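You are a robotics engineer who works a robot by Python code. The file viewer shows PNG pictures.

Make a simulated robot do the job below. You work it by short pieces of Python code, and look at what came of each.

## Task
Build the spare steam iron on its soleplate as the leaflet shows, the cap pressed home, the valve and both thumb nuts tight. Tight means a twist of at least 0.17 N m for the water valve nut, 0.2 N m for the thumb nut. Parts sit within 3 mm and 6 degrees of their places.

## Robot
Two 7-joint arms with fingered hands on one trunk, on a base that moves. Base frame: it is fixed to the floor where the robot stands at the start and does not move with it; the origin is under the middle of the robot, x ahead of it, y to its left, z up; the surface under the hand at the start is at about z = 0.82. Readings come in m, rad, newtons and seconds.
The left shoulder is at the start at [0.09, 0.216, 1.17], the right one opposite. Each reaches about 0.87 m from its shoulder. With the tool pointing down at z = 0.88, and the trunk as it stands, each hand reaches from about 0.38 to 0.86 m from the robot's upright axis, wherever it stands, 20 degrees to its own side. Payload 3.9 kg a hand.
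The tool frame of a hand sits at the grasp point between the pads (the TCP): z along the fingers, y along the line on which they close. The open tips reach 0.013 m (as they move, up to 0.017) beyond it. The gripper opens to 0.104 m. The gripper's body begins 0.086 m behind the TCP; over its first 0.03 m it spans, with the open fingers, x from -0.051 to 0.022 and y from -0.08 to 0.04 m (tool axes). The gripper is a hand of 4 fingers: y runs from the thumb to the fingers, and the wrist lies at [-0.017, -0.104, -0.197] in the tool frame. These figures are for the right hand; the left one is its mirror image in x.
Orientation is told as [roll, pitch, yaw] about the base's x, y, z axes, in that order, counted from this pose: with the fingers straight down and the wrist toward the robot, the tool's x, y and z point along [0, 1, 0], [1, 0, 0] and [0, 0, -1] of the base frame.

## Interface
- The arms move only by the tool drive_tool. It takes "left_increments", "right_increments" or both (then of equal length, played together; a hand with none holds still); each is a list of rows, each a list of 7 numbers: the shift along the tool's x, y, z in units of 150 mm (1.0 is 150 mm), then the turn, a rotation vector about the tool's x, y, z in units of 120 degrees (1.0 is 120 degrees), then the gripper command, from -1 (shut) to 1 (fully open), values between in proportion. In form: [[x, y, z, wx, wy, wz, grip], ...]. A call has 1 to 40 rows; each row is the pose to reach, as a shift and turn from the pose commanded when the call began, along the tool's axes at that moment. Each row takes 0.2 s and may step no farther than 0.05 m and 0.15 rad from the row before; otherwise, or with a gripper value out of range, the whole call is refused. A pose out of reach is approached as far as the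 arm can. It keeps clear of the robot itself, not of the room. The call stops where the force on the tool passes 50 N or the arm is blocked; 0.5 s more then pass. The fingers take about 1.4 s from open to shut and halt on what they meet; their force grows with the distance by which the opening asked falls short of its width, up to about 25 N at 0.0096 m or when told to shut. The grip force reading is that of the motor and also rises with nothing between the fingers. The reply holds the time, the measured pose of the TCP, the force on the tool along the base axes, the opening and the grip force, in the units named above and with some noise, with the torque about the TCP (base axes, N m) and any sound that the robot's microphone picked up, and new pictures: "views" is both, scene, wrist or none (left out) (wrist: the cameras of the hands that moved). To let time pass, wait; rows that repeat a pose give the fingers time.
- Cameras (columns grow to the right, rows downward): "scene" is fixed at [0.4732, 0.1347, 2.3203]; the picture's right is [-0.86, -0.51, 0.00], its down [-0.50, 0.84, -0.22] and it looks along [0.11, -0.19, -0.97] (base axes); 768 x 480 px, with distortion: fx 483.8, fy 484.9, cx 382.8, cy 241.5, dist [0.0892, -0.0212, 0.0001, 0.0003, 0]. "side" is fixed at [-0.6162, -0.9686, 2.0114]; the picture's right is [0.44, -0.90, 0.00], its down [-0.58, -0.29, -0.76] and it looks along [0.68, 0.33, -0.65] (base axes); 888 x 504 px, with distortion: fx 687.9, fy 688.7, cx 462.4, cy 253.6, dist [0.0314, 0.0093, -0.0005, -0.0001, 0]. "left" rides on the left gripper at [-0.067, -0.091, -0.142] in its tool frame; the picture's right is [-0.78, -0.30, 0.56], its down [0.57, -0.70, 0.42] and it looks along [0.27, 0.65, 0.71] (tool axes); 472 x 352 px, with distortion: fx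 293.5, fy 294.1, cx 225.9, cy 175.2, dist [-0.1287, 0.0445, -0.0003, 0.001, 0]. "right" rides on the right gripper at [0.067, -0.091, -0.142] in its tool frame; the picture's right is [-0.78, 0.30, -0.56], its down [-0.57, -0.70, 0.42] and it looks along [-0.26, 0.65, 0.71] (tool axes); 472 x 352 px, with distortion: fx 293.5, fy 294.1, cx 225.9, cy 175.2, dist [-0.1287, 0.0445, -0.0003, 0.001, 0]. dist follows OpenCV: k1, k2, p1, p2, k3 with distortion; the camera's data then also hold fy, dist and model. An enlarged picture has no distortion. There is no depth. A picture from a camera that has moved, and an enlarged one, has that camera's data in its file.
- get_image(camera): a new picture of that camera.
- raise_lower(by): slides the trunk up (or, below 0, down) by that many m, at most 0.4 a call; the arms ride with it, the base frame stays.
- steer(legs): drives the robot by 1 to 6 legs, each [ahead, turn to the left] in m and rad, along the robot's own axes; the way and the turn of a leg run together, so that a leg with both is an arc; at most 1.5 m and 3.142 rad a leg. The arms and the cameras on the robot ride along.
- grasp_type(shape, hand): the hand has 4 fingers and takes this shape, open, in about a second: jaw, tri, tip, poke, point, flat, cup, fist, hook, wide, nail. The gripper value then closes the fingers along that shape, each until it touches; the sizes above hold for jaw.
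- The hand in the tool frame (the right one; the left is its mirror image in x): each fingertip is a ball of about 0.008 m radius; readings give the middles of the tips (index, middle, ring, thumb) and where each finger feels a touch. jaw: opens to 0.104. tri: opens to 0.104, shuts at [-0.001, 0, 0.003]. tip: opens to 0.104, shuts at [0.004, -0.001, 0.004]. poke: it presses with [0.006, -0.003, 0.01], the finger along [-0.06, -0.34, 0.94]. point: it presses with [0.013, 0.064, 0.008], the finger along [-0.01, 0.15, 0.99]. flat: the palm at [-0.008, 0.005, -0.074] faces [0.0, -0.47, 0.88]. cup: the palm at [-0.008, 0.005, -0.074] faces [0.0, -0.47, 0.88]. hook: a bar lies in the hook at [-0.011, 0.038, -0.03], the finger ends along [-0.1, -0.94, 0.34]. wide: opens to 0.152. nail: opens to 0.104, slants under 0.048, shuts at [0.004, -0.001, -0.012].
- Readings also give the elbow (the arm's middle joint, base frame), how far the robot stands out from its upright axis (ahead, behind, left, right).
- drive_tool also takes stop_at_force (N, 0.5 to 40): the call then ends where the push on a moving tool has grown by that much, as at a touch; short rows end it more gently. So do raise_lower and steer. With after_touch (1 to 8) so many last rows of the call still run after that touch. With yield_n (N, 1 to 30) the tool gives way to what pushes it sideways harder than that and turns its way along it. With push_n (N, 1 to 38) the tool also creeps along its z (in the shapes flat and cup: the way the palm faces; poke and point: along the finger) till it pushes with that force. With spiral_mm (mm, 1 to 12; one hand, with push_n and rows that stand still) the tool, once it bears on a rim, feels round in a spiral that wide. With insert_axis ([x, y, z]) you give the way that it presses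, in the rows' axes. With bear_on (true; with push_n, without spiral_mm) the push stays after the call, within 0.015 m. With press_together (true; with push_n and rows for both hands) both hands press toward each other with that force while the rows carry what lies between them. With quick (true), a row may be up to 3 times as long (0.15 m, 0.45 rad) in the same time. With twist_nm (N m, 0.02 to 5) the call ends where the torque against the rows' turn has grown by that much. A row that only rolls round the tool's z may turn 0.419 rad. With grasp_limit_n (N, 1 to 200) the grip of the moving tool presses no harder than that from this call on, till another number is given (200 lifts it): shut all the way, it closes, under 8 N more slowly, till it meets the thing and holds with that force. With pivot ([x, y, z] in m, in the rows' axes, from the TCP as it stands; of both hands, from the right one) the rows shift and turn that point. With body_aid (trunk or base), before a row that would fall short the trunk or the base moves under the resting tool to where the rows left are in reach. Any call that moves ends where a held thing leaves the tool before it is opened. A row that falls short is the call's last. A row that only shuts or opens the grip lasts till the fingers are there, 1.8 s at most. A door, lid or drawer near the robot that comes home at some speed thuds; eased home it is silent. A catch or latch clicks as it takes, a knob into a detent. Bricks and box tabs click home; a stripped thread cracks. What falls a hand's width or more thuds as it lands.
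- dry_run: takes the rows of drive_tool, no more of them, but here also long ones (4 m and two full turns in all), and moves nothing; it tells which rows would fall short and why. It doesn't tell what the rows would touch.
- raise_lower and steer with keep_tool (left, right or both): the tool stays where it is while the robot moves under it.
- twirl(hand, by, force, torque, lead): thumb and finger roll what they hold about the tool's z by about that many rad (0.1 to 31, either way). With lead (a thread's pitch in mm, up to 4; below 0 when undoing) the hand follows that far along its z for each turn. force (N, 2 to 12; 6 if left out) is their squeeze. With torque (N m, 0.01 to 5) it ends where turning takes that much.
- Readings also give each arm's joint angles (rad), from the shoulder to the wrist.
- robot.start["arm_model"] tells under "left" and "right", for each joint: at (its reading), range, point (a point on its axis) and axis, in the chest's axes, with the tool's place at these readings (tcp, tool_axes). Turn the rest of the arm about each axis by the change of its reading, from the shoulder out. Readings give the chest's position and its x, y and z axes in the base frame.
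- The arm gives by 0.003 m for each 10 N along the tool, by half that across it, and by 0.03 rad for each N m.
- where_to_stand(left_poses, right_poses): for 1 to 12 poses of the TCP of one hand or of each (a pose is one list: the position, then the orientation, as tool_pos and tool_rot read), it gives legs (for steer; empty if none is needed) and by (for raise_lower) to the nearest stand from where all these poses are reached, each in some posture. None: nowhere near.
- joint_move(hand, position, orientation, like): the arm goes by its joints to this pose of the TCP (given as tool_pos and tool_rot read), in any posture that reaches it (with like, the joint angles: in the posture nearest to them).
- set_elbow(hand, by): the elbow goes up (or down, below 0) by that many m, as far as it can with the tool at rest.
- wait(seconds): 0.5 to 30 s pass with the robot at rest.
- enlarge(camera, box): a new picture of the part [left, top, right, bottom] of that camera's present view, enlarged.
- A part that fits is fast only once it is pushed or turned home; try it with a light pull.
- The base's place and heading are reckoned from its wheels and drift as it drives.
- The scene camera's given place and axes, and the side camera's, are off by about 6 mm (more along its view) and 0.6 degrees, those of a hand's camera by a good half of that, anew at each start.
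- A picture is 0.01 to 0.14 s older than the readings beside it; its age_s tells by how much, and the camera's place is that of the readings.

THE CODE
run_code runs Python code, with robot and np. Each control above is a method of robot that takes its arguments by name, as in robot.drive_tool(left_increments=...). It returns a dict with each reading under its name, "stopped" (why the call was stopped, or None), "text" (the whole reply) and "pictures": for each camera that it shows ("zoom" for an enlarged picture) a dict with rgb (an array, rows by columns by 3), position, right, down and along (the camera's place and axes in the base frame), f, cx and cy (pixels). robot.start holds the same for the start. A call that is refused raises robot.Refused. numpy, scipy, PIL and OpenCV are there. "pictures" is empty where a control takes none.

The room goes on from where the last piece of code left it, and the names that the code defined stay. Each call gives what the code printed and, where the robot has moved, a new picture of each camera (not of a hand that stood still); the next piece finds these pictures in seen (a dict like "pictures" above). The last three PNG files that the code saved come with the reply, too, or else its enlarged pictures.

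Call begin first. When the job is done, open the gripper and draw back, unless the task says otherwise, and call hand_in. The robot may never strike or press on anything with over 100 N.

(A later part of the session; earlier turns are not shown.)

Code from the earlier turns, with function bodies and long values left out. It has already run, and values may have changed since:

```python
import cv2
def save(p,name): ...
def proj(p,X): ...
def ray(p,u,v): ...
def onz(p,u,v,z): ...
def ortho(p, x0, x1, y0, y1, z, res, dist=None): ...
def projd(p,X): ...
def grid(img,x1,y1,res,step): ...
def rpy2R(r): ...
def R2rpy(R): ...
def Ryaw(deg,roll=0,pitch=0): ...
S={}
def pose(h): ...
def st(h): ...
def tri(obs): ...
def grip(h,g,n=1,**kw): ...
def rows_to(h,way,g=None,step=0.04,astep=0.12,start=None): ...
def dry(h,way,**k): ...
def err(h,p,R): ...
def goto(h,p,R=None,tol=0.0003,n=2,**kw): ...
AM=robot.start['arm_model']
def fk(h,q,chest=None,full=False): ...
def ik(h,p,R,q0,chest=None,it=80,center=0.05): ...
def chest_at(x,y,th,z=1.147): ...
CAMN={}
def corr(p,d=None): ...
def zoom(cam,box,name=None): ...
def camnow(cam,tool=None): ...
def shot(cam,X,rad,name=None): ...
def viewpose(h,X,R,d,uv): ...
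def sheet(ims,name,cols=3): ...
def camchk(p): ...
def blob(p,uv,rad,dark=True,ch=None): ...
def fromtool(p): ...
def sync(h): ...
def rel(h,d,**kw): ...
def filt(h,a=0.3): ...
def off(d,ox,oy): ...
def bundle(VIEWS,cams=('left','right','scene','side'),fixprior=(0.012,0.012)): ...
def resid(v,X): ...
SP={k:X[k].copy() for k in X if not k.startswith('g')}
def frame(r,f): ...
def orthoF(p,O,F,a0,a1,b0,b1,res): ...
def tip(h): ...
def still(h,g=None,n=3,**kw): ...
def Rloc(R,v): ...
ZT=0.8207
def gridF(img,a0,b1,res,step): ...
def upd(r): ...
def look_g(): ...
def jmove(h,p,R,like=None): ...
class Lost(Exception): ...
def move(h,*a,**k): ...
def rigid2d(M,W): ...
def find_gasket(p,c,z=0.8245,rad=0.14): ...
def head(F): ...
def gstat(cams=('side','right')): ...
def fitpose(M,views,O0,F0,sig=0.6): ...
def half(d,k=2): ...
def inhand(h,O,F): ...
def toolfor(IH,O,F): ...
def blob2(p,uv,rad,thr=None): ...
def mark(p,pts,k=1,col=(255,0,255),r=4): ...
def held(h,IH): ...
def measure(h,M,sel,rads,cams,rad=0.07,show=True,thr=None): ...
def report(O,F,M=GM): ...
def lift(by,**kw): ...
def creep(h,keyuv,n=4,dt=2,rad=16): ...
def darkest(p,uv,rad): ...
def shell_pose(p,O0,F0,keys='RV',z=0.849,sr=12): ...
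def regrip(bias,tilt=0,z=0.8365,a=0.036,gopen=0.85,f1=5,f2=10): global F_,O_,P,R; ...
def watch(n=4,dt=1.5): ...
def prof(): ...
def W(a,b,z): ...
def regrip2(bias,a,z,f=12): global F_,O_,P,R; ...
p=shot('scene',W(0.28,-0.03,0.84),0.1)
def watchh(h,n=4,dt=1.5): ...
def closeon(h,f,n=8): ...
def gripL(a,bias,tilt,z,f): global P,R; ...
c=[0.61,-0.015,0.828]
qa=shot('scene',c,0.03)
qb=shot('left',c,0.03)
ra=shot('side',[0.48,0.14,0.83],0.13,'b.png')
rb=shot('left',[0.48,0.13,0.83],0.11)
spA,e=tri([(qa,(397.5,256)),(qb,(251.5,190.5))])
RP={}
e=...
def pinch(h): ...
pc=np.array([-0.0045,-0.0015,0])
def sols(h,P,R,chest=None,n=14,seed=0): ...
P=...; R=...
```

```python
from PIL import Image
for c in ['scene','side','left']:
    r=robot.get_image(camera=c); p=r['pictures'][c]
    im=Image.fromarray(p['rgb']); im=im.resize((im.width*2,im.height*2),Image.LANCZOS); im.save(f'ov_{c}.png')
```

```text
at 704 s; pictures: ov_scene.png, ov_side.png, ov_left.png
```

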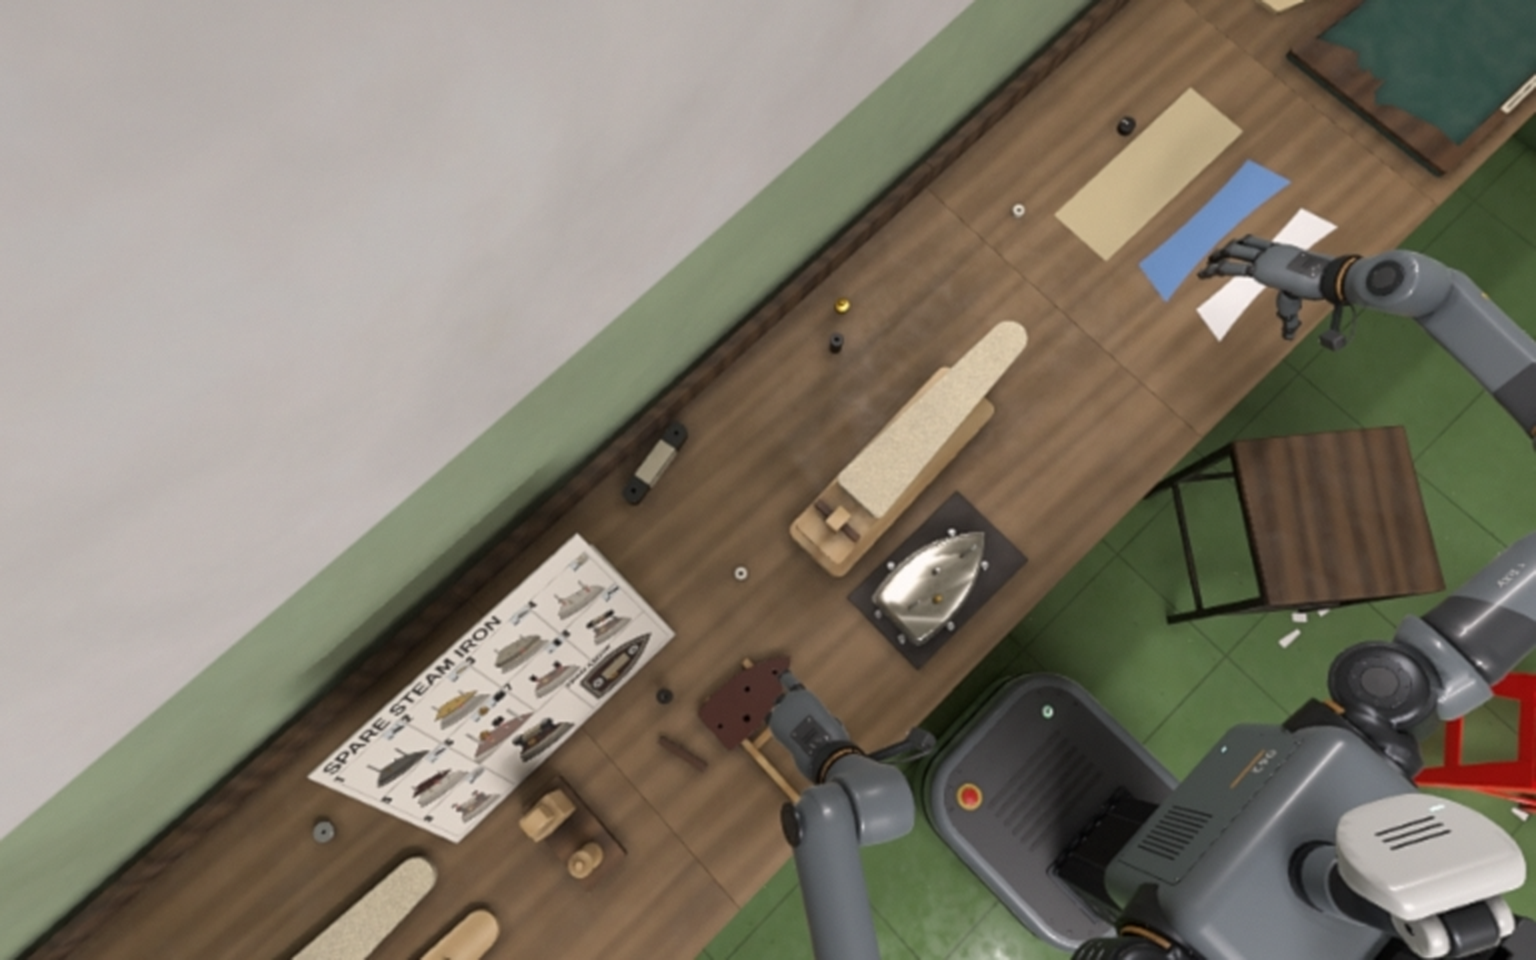

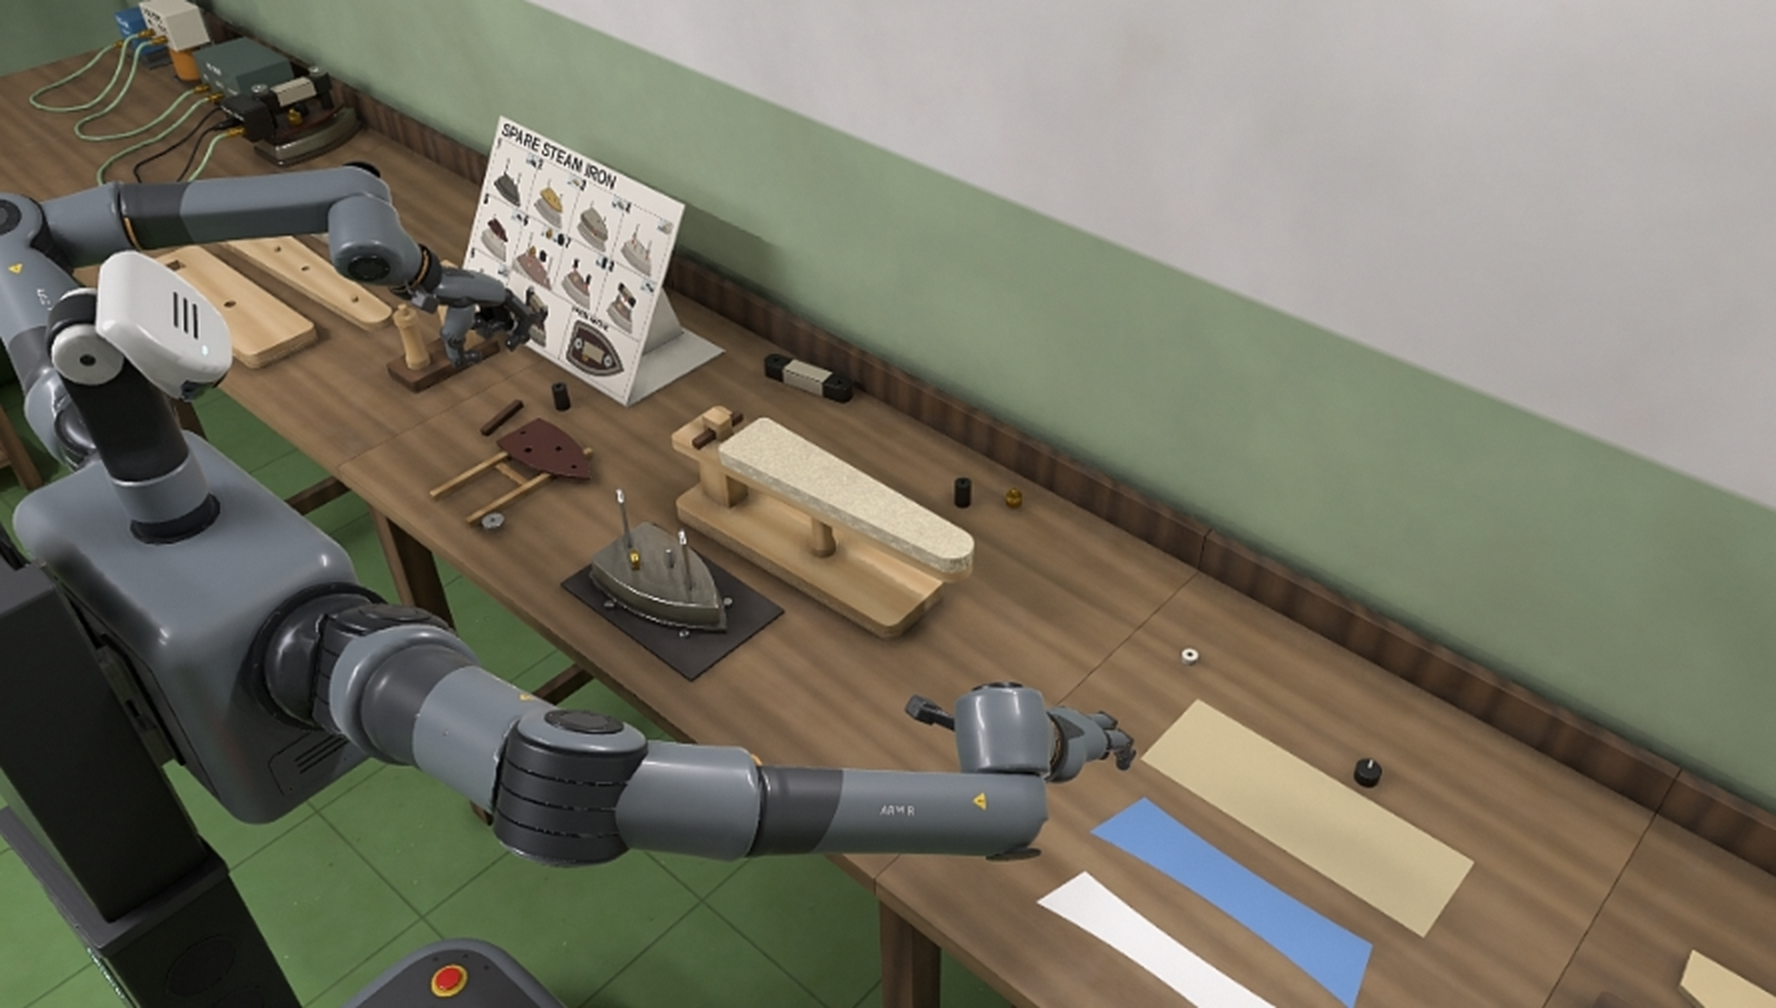

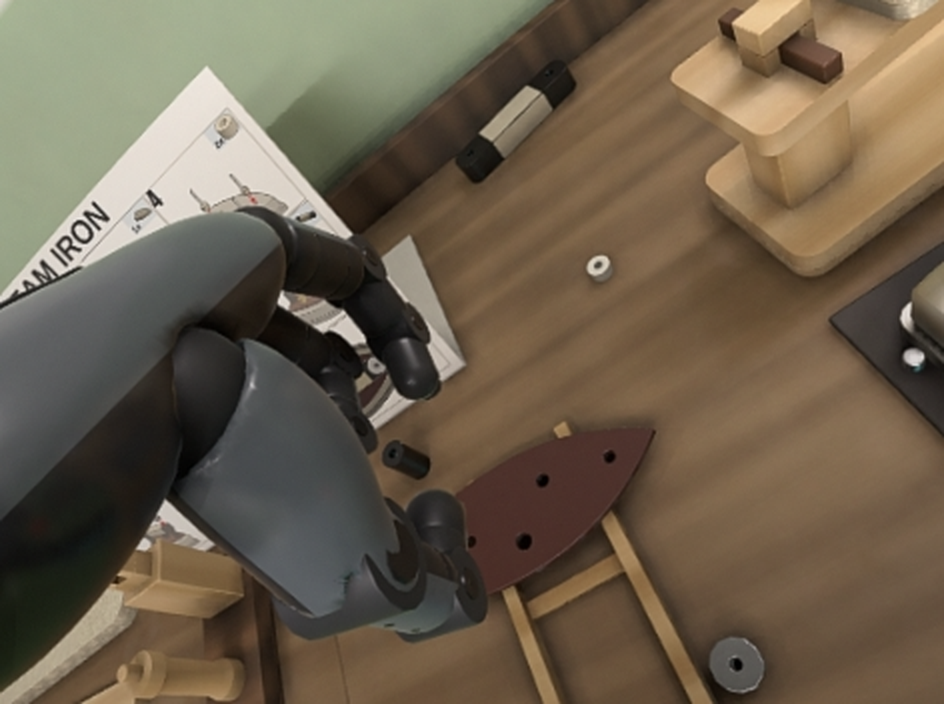

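```python
print(S['stands out'], S['left_fingertips'], S['left_joint angles'])
print(np.array(AM['left']['range']))
for nm,P,yaw in [('pick',[0.5996,-0.0135,0.826],-40),('pickhi',[0.5996,-0.0135,1.0],-40),('R top',SP['R']+[0,0,0.01],-40),('R low',SP['R']+[0,0,-0.06],-40),('F top',SP['F']+[0,0,0.01],-50),('F low',SP['F']+[0,0,-0.06],-50)]:
    print(nm); sols('left',np.array(P),Ryaw(yaw),n=10)
```

```text
[0.579, 0.235, 0.565, 0.733] [[-0.0093, 0.0224, -0.012], [0.0115, -0.0028, -0.0463], [0.03, -0.0065, -0.0547], [-0.0011, -0.0245, -0.0136]] [1.569, 1.798, -1.424, 2.066, -1.649, 1.004, -2.438]
[[-1.1519  2.9671]
 [-0.4014  2.5656]
 [-2.5656  2.5656]
 [ 0.0349  2.5133]
 [-2.8623  2.8623]
 [-2.0071  2.0071]
 [-3.002   3.002 ]]
pick
  m 0.86 [ 0.73  0.45 -0.45  1.24  0.7  -1.09  0.  ] elbow [0.22 0.22 0.99]
  m 0.03 [ 1.41 -0.37  1.91  1.26  2.47  1.09  1.75] elbow [ 0.19 -0.01  1.08]
  m 0.01 [ 1.73  0.7  -2.55  1.23  0.55  0.16  1.84] elbow [0.28 0.2  1.23]
pickhi
  m 0.69 [ 0.99  0.71 -0.55  1.42  0.98 -1.31  0.18] elbow [0.26 0.26 1.08]
  m 0.40 [ 0.97  0.07  0.18  1.29  0.23 -1.61 -0.27] elbow [0.23 0.11 1.02]
  m 0.05 [ 1.77 -0.35  1.96  1.43  2.22  1.32  1.85] elbow [ 0.19 -0.03  1.17]
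R top
  m 0.52 [ 1.59  1.16 -1.47  1.99 -1.88  0.93 -2.25] elbow [0.25 0.32 1.25]
  m 0.23 [ 0.79  0.84 -0.82  2.28  0.73 -1.47  0.89] elbow [0.23 0.31 1.04]
R low
  m 0.55 [ 1.52  1.09 -1.57  1.97 -2.06  0.84 -2.13] elbow [0.26 0.3  1.22]
  m 0.49 [ 1.99  0.95 -2.07  1.95 -1.97  0.57 -1.89] elbow [0.25 0.24 1.32]
  m 0.32 [ 0.5   0.62 -0.76  2.19  0.45 -1.47  0.7 ] elbow [0.17 0.29 0.96]
F top
  m 0.72 [ 1.73  0.83 -1.55  1.78 -1.81  0.87 -2.28] elbow [0.27 0.22 1.26]
  m 0.43 [ 1.02  0.61 -1.01  2.08  0.75 -1.41  0.9 ] elbow [0.26 0.22 1.06]
  m 0.02 [ 2.77  0.08 -2.54  1.77 -2.19 -0.18 -0.79] elbow [0.07 0.01 1.41]
F low
  m 0.76 [ 1.69  0.75 -1.67  1.75 -1.95  0.76 -2.16] elbow [0.28 0.2  1.24]
  m 0.51 [ 0.76  0.47 -0.98  2.01  0.5  -1.4   0.75] elbow [0.22 0.22 0.98]
  m 0.06 [ 2.53  0.12 -2.51  1.71 -1.91 -0.02 -1.23] elbow [0.13 0.01 1.38]
at 704 s; pictures: none, as the robot has not moved
```

```python
h='left'
s=sols(h,np.array([0.45,0.10,1.10]),Ryaw(-30),n=14)
move(h,[0.44,0.11,1.10],Ryaw(-20),check=True); st(h)
```

```text
m 0.33 [ 0.8   1.51 -0.43  2.18  1.41 -1.28  0.64] elbow [0.16 0.43 1.19]
  m 0.32 [-0.47  2.25  0.66  2.08  1.82 -0.77  0.6 ] elbow [0.1  0.39 1.34]
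  m 0.14 [ 1.25  1.65 -0.96  1.83 -1.46  1.1  -2.86] elbow [0.15 0.43 1.24]
left pos [0.4418 0.1125 1.1011] rpy [ -0.11   0.4  -20.  ] F [0.2, 0.0, -0.1] T [0.0, -0.01, 0.0] w 0.0317 gf 0.1 stop None
at 705 s; pictures: scene, left, side
```

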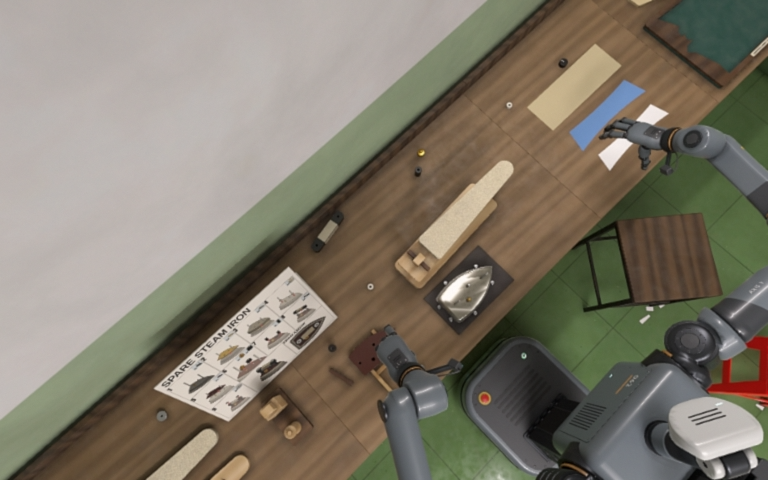

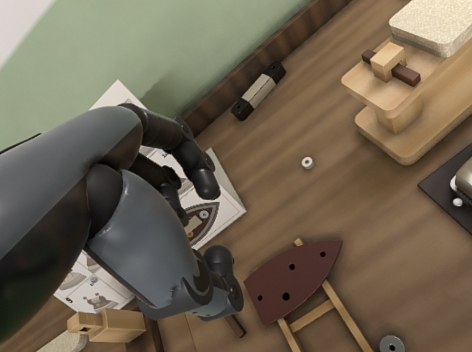

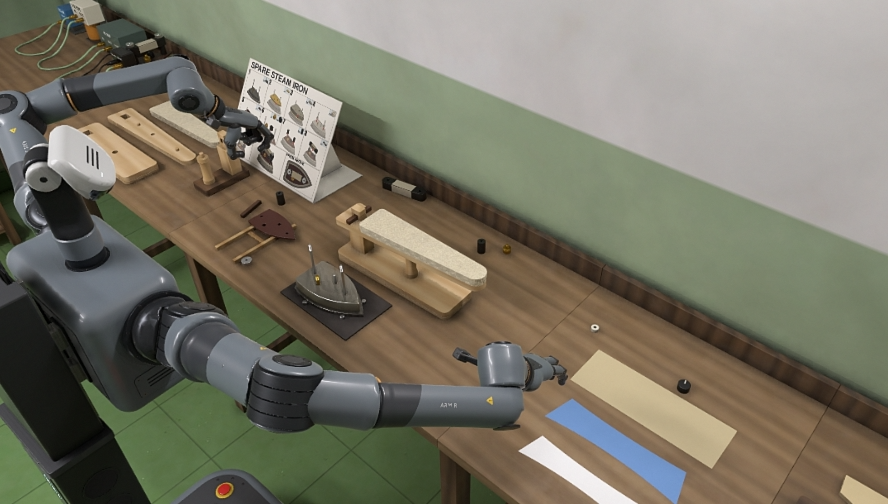

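```python
jmove(h,np.array([0.47,0.09,1.09]),Ryaw(-30),like=[0.8,1.4,-0.43,2.1,1.35,-1.28,0.6]); st(h); print(S['left_joint angles'],S['left_elbow'])
pc=np.array([-0.0050,-0.0011,0]); Rp=Ryaw(-40)
P=np.array([0.5996,-0.0135,0.826])-Rp@pc
move(h,P+[0,0,0.10],Rp,via=[(P+[-0.03,0.03,0.2],Rp)],check=True); st(h); print(S['left_joint angles'],S['left_elbow'])
pa=shot('left',spA,0.03,'a.png'); print(projd(pa,spA))
```

```text
left pos [0.4704 0.0896 1.0895] rpy [  0.06  -0.17 -29.79] F [0.9, 0.5, -0.7] T [-0.02, 0.02, -0.02] w 0.0317 gf 0.0 stop None
[0.813, 1.395, -0.459, 2.117, 1.323, -1.325, 0.628] [0.1814, 0.4141, 1.1649]
left pos [ 0.6027 -0.0116  0.9265] rpy [  0.23   0.06 -39.76] F [-0.1, -0.3, 0.7] T [-0.04, 0.01, -0.01] w 0.0317 gf 0.0 stop None
[0.983, 0.815, -0.815, 1.412, 1.068, -1.059, 0.253] [0.2565, 0.2829, 1.084]
[224.4269 159.391 ]
at 711 s; pictures: scene, left, side, a.png
```

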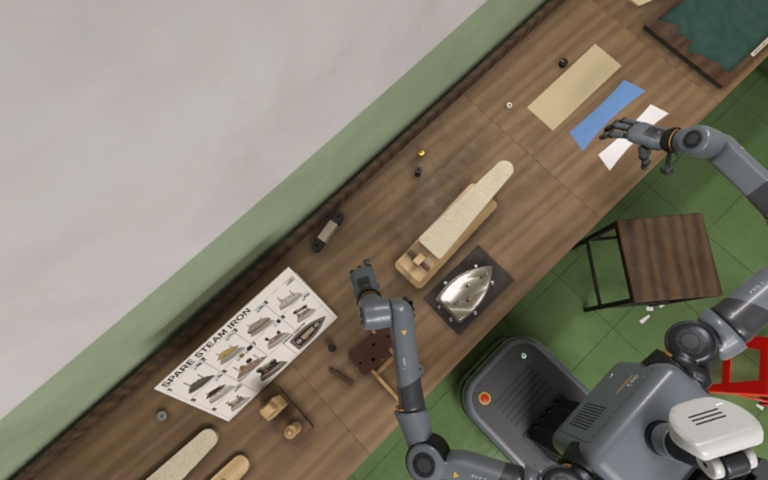

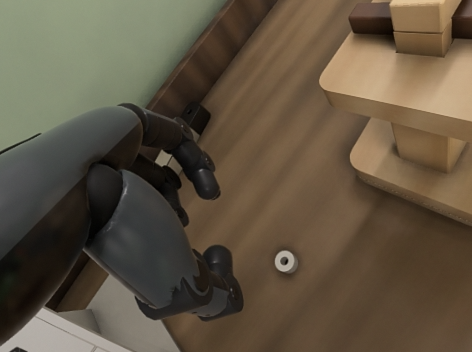

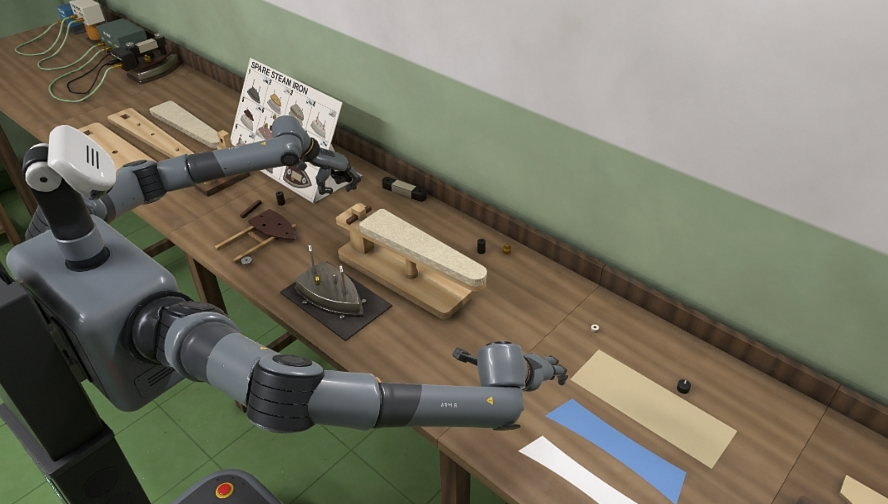

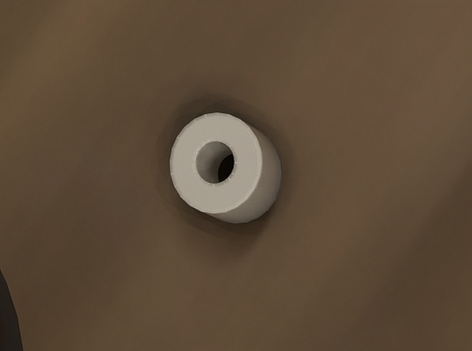

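```python
def cyl(p,C,r,z0,z1,k=2,col=(255,0,255),im=None,ax=None):
    # overlay circles of an upright cylinder
    if im is None: im=cv2.resize(p['rgb'],None,fx=k,fy=k,interpolation=cv2.INTER_CUBIC)
    t=np.linspace(0,2*np.pi,25)[:-1]
    for z in (z0,z1):
        P=np.c_[C[0]+r*np.cos(t),C[1]+r*np.sin(t),np.full_like(t,z)]
        for u,v in projd(p,P):
            cv2.circle(im,(int(round(((u+.5)*k-.5)*16)),int(round(((v+.5)*k-.5)*16))),16,col,-1,cv2.LINE_AA,4)
    return im
X=onz(pa,215.5,162,ZT+0.010); print(X)
im1=cyl(pa,X,0.009,ZT,ZT+0.010)
P=np.array([X[0],X[1],0.826])-Rp@pc
move(h,P+[0,0,0.025],Rp,step=0.03); st(h)
pb=shot('left',X,0.03); im2=cyl(pb,X,0.009,ZT,ZT+0.010)
sheet([im1,im2],'a.png',2)
```

```text
[ 0.5998 -0.0123  0.8307]
left pos [ 0.6052 -0.0098  0.8507] rpy [  0.17   0.11 -39.88] F [-0.2, 0.1, 0.3] T [0.01, 0.0, -0.04] w 0.0317 gf 0.0 stop None
at 712 s; pictures: scene, left, side, a.png
```

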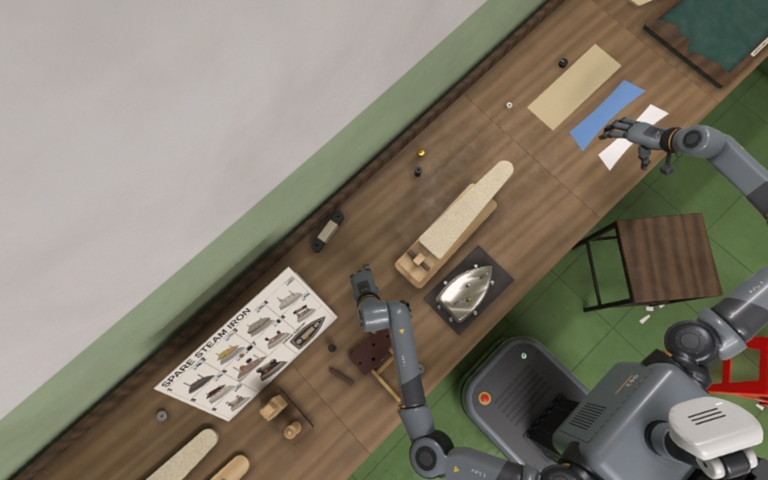

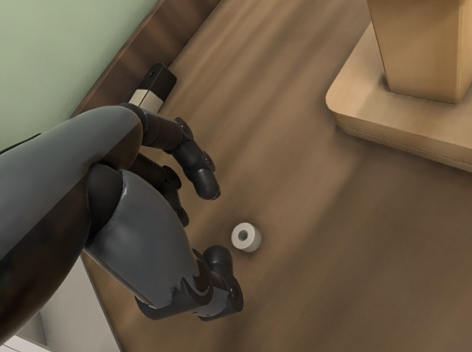

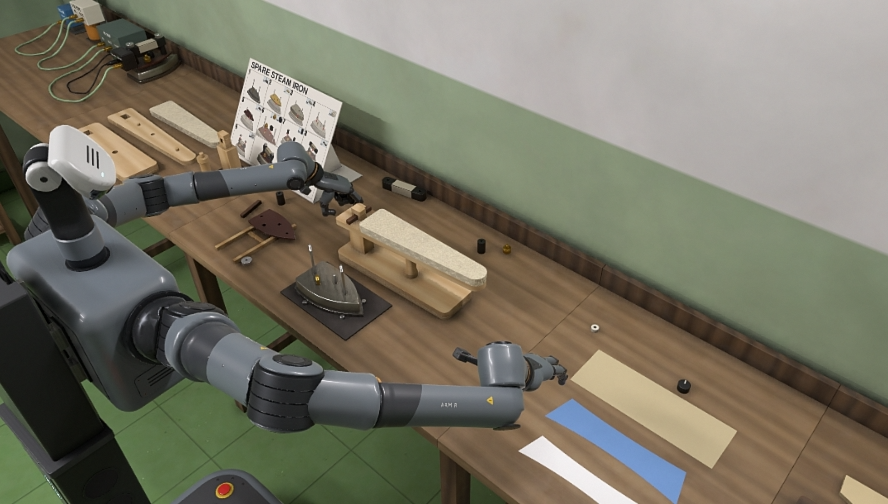

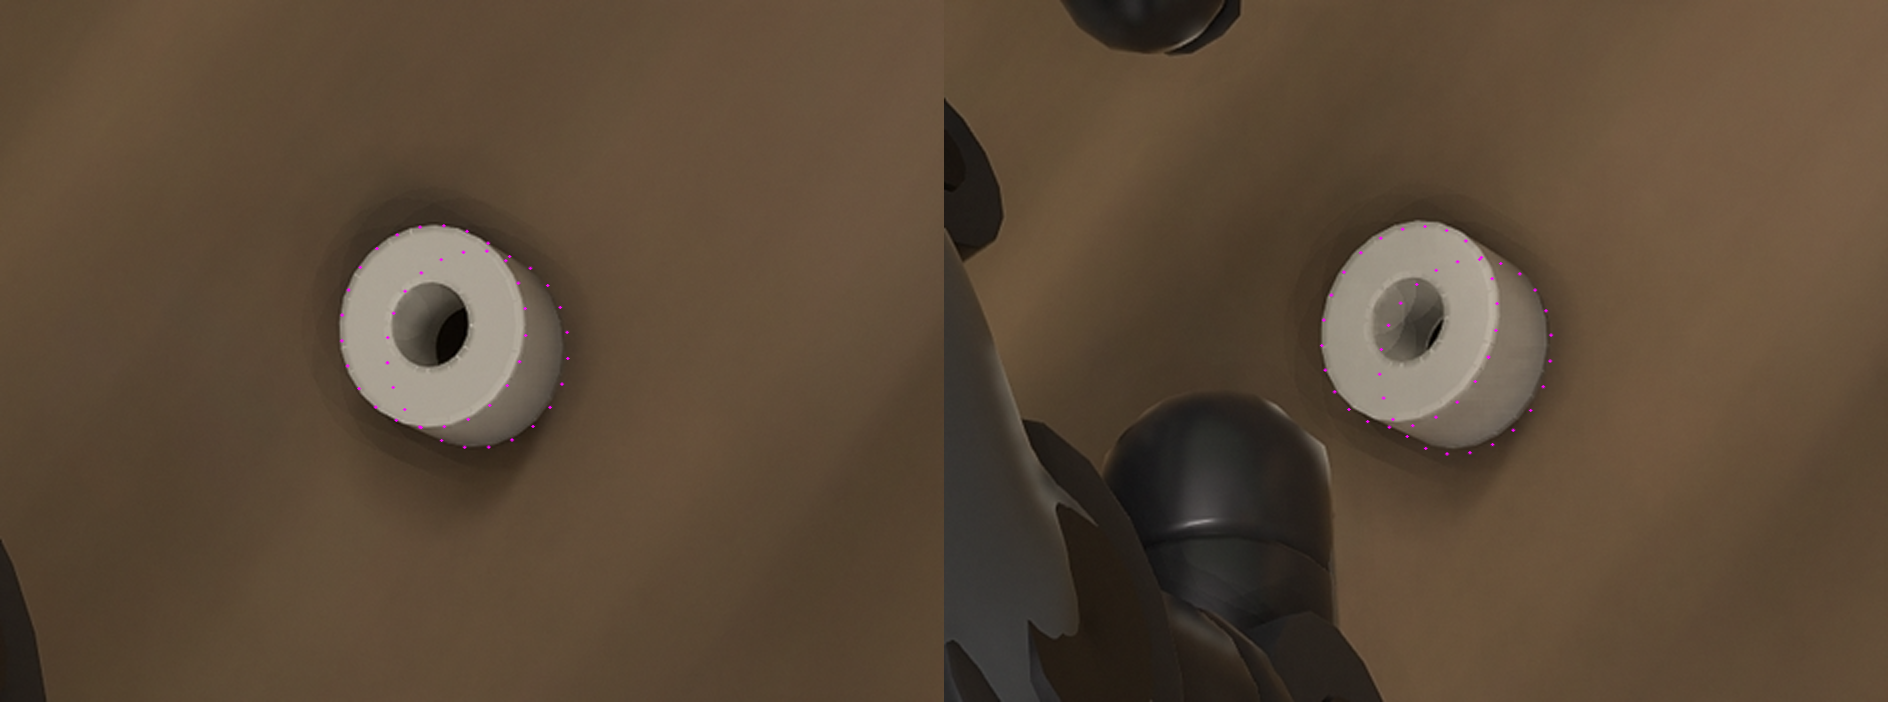

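```python
move(h,P,Rp,step=0.01); 
r=still(h,n=6,push_n=3); print(r['text'][:600]); st(h); tip(h)
pb=shot('left',X,0.035); save(cyl(pb,X,0.009,ZT,ZT+0.010),'a.png')
```

```text
time: 714.8
left_tool_pos: [0.6049, -0.0077, 0.8189]
left_tool_rot: [0.003, 0.0, -0.694]
left_ft_force: [0.3, -0.2, 0.4]
left_mean force: [-0.01, -0.22, -0.1]
left_torque: [-0.02, 0.0, 0.0]
left_grip_width: 0.0317
left_finger_force: 0.1
left_shape: nail
left_fingertips: [[-0.0093, 0.0224, -0.012], [0.0115, -0.0028, -0.0463], [0.03, -0.0065, -0.0547], [-0.0004, -0.0253, -0.0131]]
left_joint angles: [0.876, 0.71, -0.874, 1.264, 0.984, -0.874, 0.202]
left_elbow: [0.2436, 0.2643, 1.0456]
right_tool_pos: [0.1594, -0.7223, 0.9593]
right_tool_rot: [0.002, 0.003, -0.261]
right_ft_force: [-0.1, -0.4, 0
left pos [ 0.6049 -0.0077  0.8189] rpy [  0.17   0.   -39.76] F [0.3, -0.2, 0.4] T [-0.02, 0.0, 0.0] w 0.0317 gf 0.1 stop None
 tips [[-0.0093, 0.0224, -0.012], [0.0115, -0.0028, -0.0463], [0.03, -0.0065, -0.0547], [-0.0004, -0.0253, -0.0131]] touch None
at 715 s; pictures: scene, left, side, a.png
```

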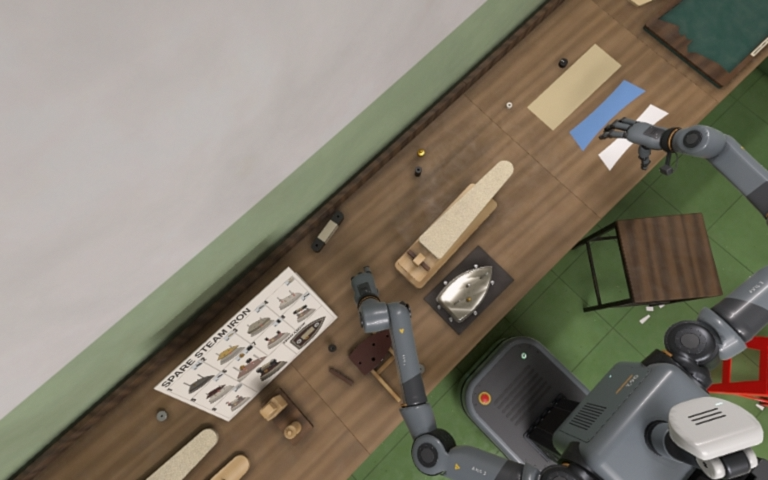

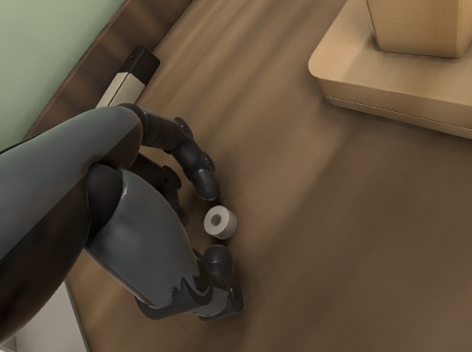

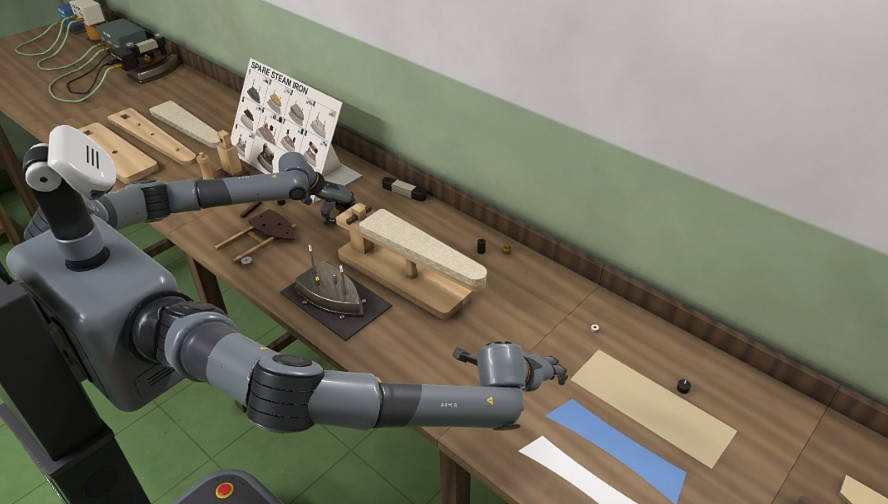

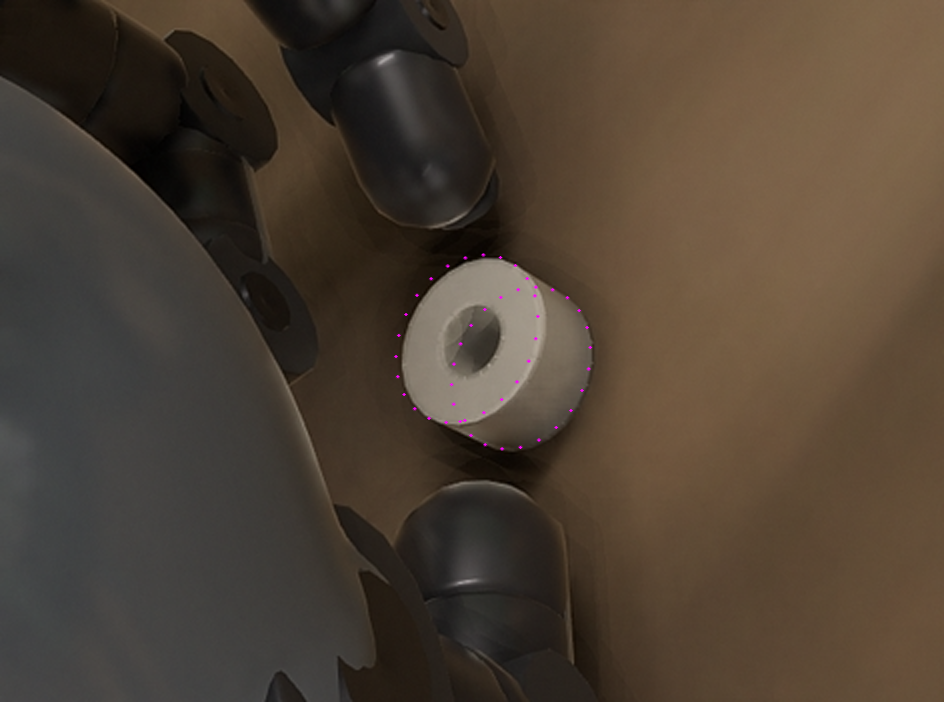

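```python
r=still(h,n=6,push_n=3); st(h); tip(h); print(S['left_mean force'])
r=still(h,g=-1,n=8,push_n=3,grasp_limit_n=5); st(h); tip(h); print(S['left_mean force'])
pb=shot('left',X,0.035); save(cyl(pb,X,0.009,ZT,ZT+0.010),'a.png')
```

```text
left pos [ 0.6041 -0.0085  0.8161] rpy [  0.06  -0.11 -39.76] F [0.9, -0.7, 3.0] T [-0.05, 0.0, 0.0] w 0.0326 gf 0.1 stop None
 tips [[-0.0093, 0.0224, -0.012], [0.0115, -0.0028, -0.0463], [0.03, -0.0065, -0.0547], [-0.0004, -0.0253, -0.0131]] touch [[-0.0129, 0.0185, -0.0036], None, None, [-0.0063, -0.0202, -0.004]]
[0.29, 0.1, 1.05]
left pos [ 0.6038 -0.0084  0.8157] rpy [  0.06  -0.06 -39.76] F [0.6, -0.5, 3.2] T [-0.03, 0.02, -0.01] w 0.0126 gf 5.3 stop None
 tips [[-0.008, 0.0104, -0.0117], [0.0098, -0.0032, -0.0528], [0.03, -0.006, -0.0604], [-0.001, -0.0172, -0.0144]] touch [[-0.0075, 0.0079, -0.0106], None, None, [-0.0019, -0.012, -0.013]]
[0.07, 0.08, 2.92]
at 718 s; pictures: scene, left, side, a.png
```

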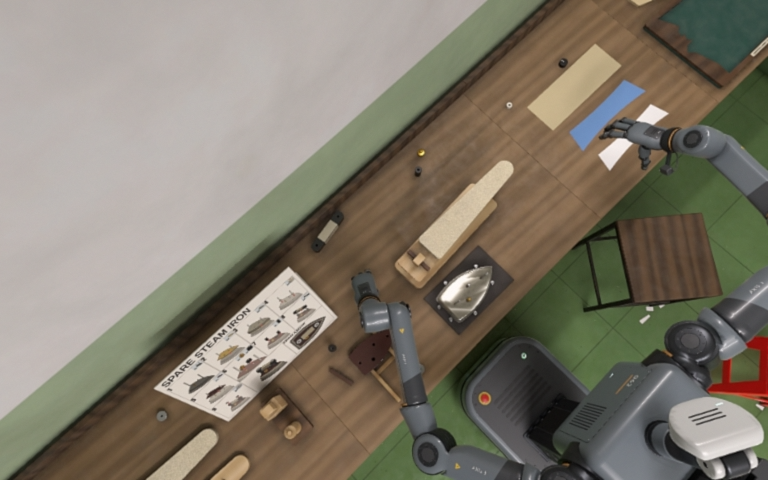

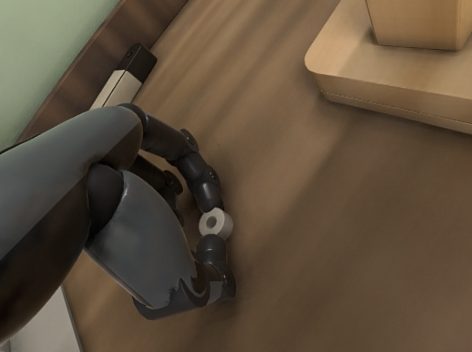

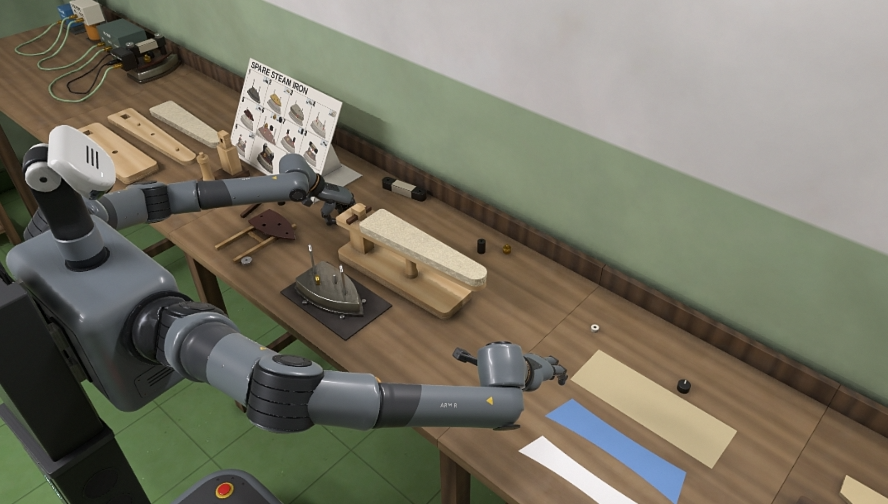

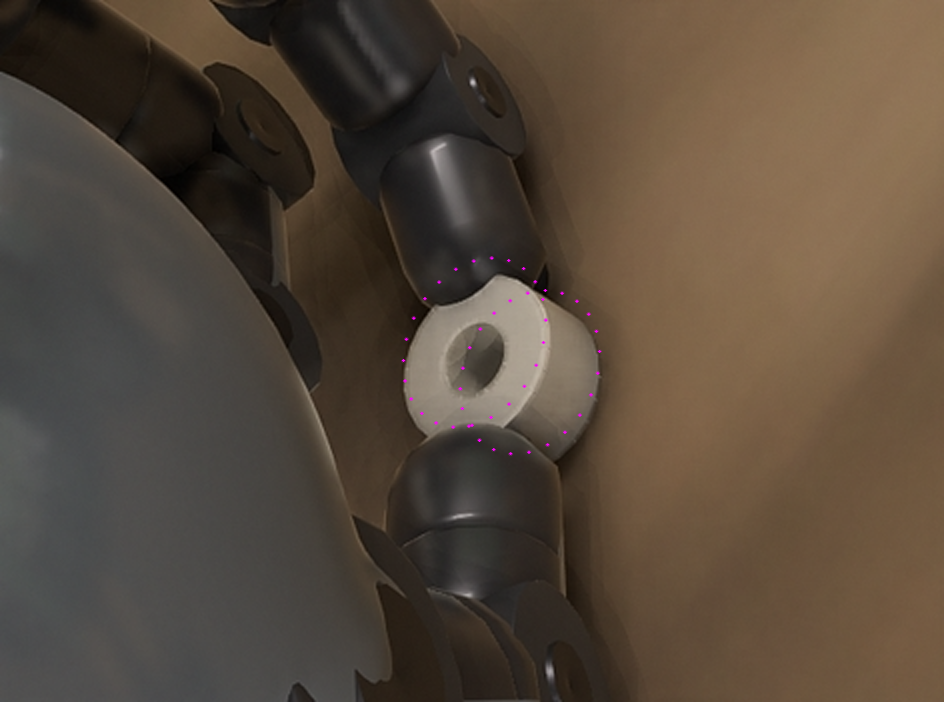

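```python
rel(h,[0,0,0.016],step=0.008); st(h); tip(h)
p1=shot('left',X+[0,0,0.016],0.03)
upd(robot.wait(seconds=2)); st(h); tip(h)
p2=shot('left',X+[0,0,0.016],0.03)
sheet([mark(p1,[],2),mark(p2,[],2)],'a.png',2)
```

```text
off by [ 1.1 -1.4 -3.8]
left pos [ 0.6049 -0.0098  0.8279] rpy [  0.17  -0.06 -39.76] F [0.7, -0.7, -0.4] T [0.05, 0.03, 0.0] w 0.0133 gf 4.8 stop None
 tips [[-0.008, 0.0104, -0.0117], [0.0111, -0.003, -0.0555], [0.03, -0.0046, -0.0621], [-0.001, -0.0172, -0.0144]] touch [[-0.0078, 0.0062, -0.0123], None, None, [-0.0019, -0.0101, -0.014]]
left pos [ 0.6031 -0.0095  0.829 ] rpy [  0.17  -0.06 -39.76] F [0.7, -0.3, 0.0] T [-0.02, 0.01, 0.02] w 0.0132 gf 3.9 stop None
 tips [[-0.0077, 0.0118, -0.0119], [0.0111, -0.003, -0.0555], [0.03, -0.0046, -0.0621], [-0.0005, -0.0172, -0.0126]] touch [[-0.008, 0.0052, -0.0119], None, None, [-0.002, -0.0103, -0.013]]
at 721 s; pictures: scene, left, side, a.png
```

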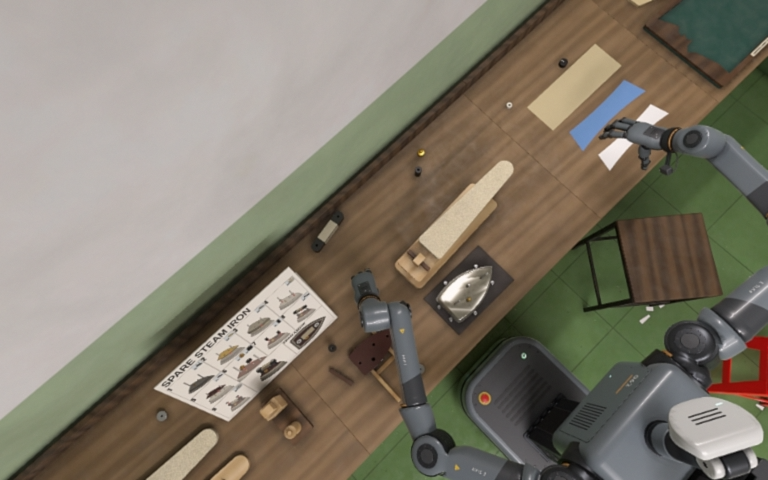

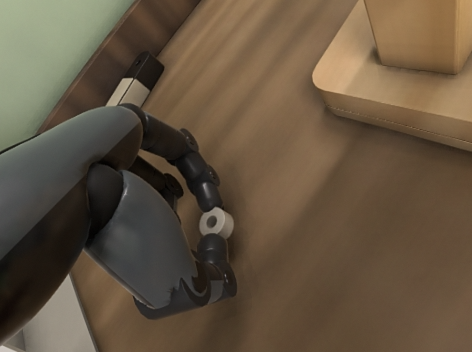

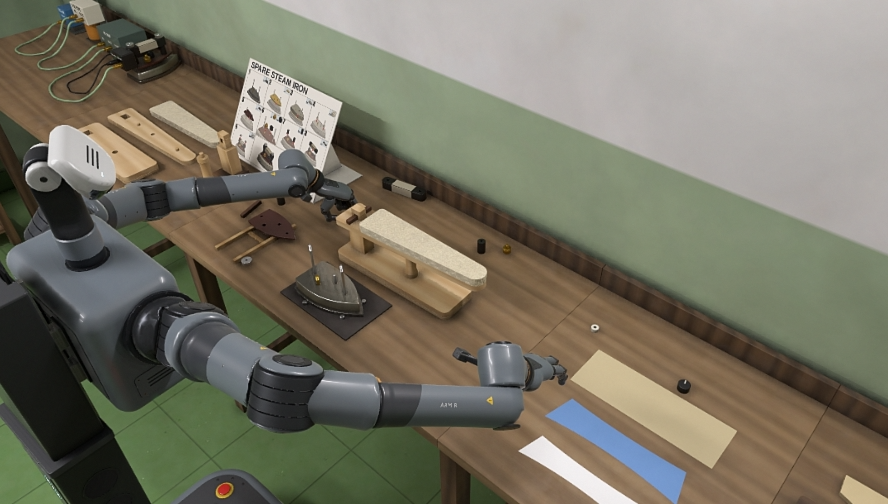

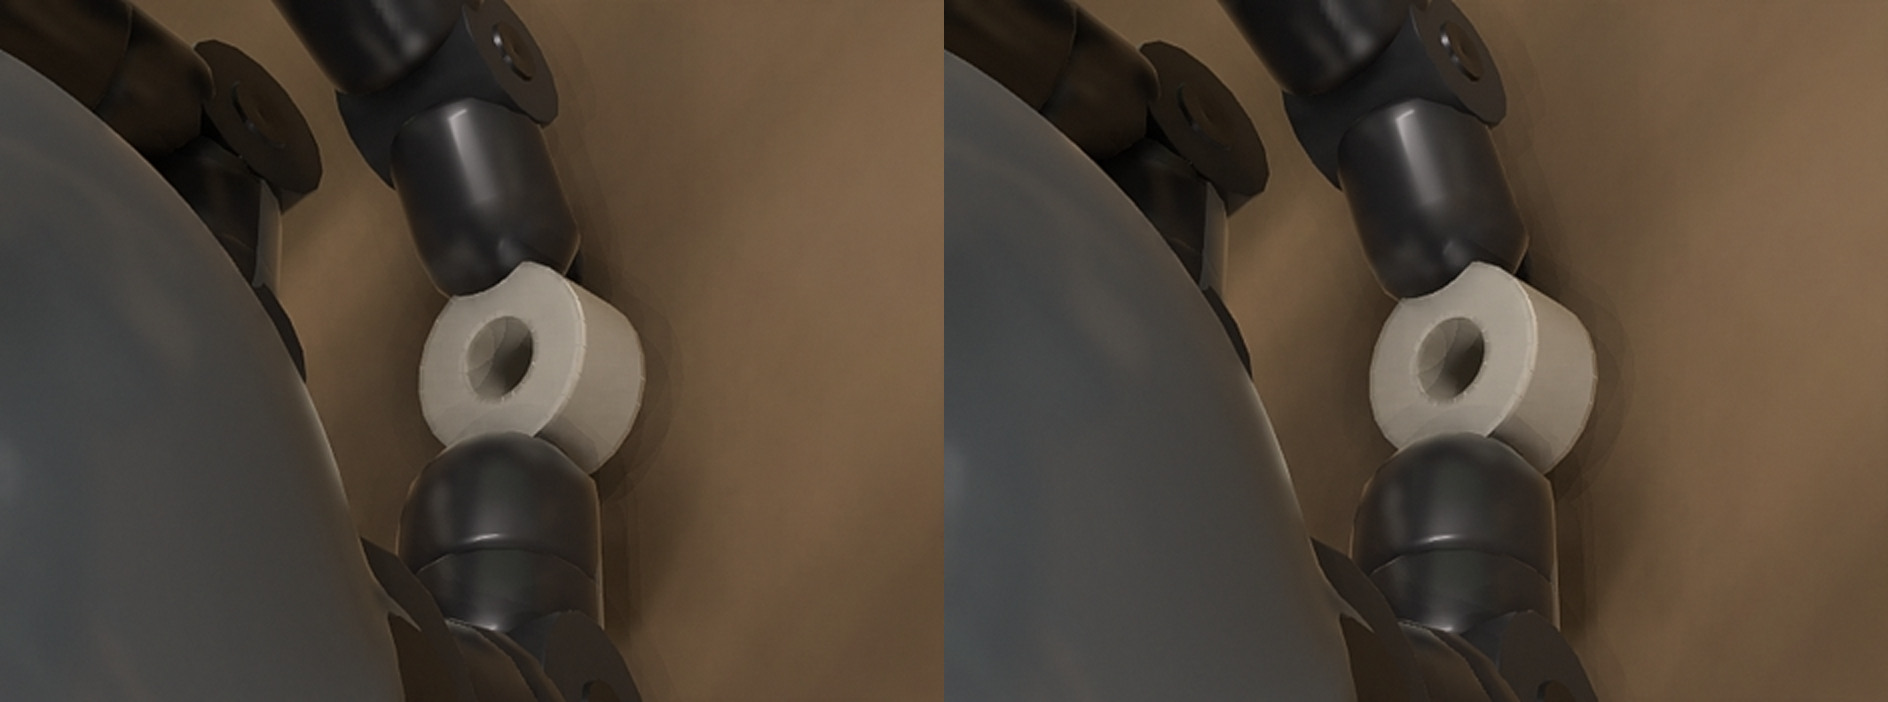

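```python
sync(h)
ihA=np.array([-0.0048,-0.0025,-0.0145])  # top centre in tool (first guess)
move(h,[0.60,-0.005,0.93],Rp,step=0.02)
Pt=SP['R']+[0,0,0.010+0.012]-Rp@ihA
move(h,Pt+[0,0,0.0],Rp,via=[(np.array([0.52,0.03,1.0]),Rp),(np.array([0.42,-0.02,1.0]),Rp),(Pt+[0,0,0.03],Rp)],step=0.025,check=True); st(h); tip(h); print(S['left_joint angles'],S['left_elbow'])
pl=shot('left',SP['R']+[0,0,0.01],0.028); ps=shot('side',SP['R']+[0,0,0.01],0.02); pt=shot('scene',SP['R'],0.02)
save(mark(pl,[projd(pl,SP['R'])],2,r=2),'a.png'); save(mark(ps,[projd(ps,SP[k]) for k in SP],2,r=2),'b.png'); save(mark(pt,[projd(pt,SP[k]) for k in SP],2,r=2),'c.png')
```

```text
left pos [ 0.3605 -0.0888  0.967 ] rpy [ -0.17   0.11 -40.16] F [0.5, -0.1, 0.4] T [0.01, 0.01, -0.03] w 0.0119 gf 5.0 stop None
 tips [[-0.008, 0.0109, -0.0114], [0.0109, -0.0028, -0.0546], [0.0303, -0.005, -0.0631], [-0.0014, -0.017, -0.0128]] touch [[-0.0073, 0.0063, -0.012], None, None, [-0.0016, -0.0104, -0.0124]]
[0.836, 0.92, -0.857, 2.279, 0.787, -1.401, 0.918] [0.2299, 0.3228, 1.0629]
at 727 s; pictures: scene, left, side, a.png, b.png, c.png
```

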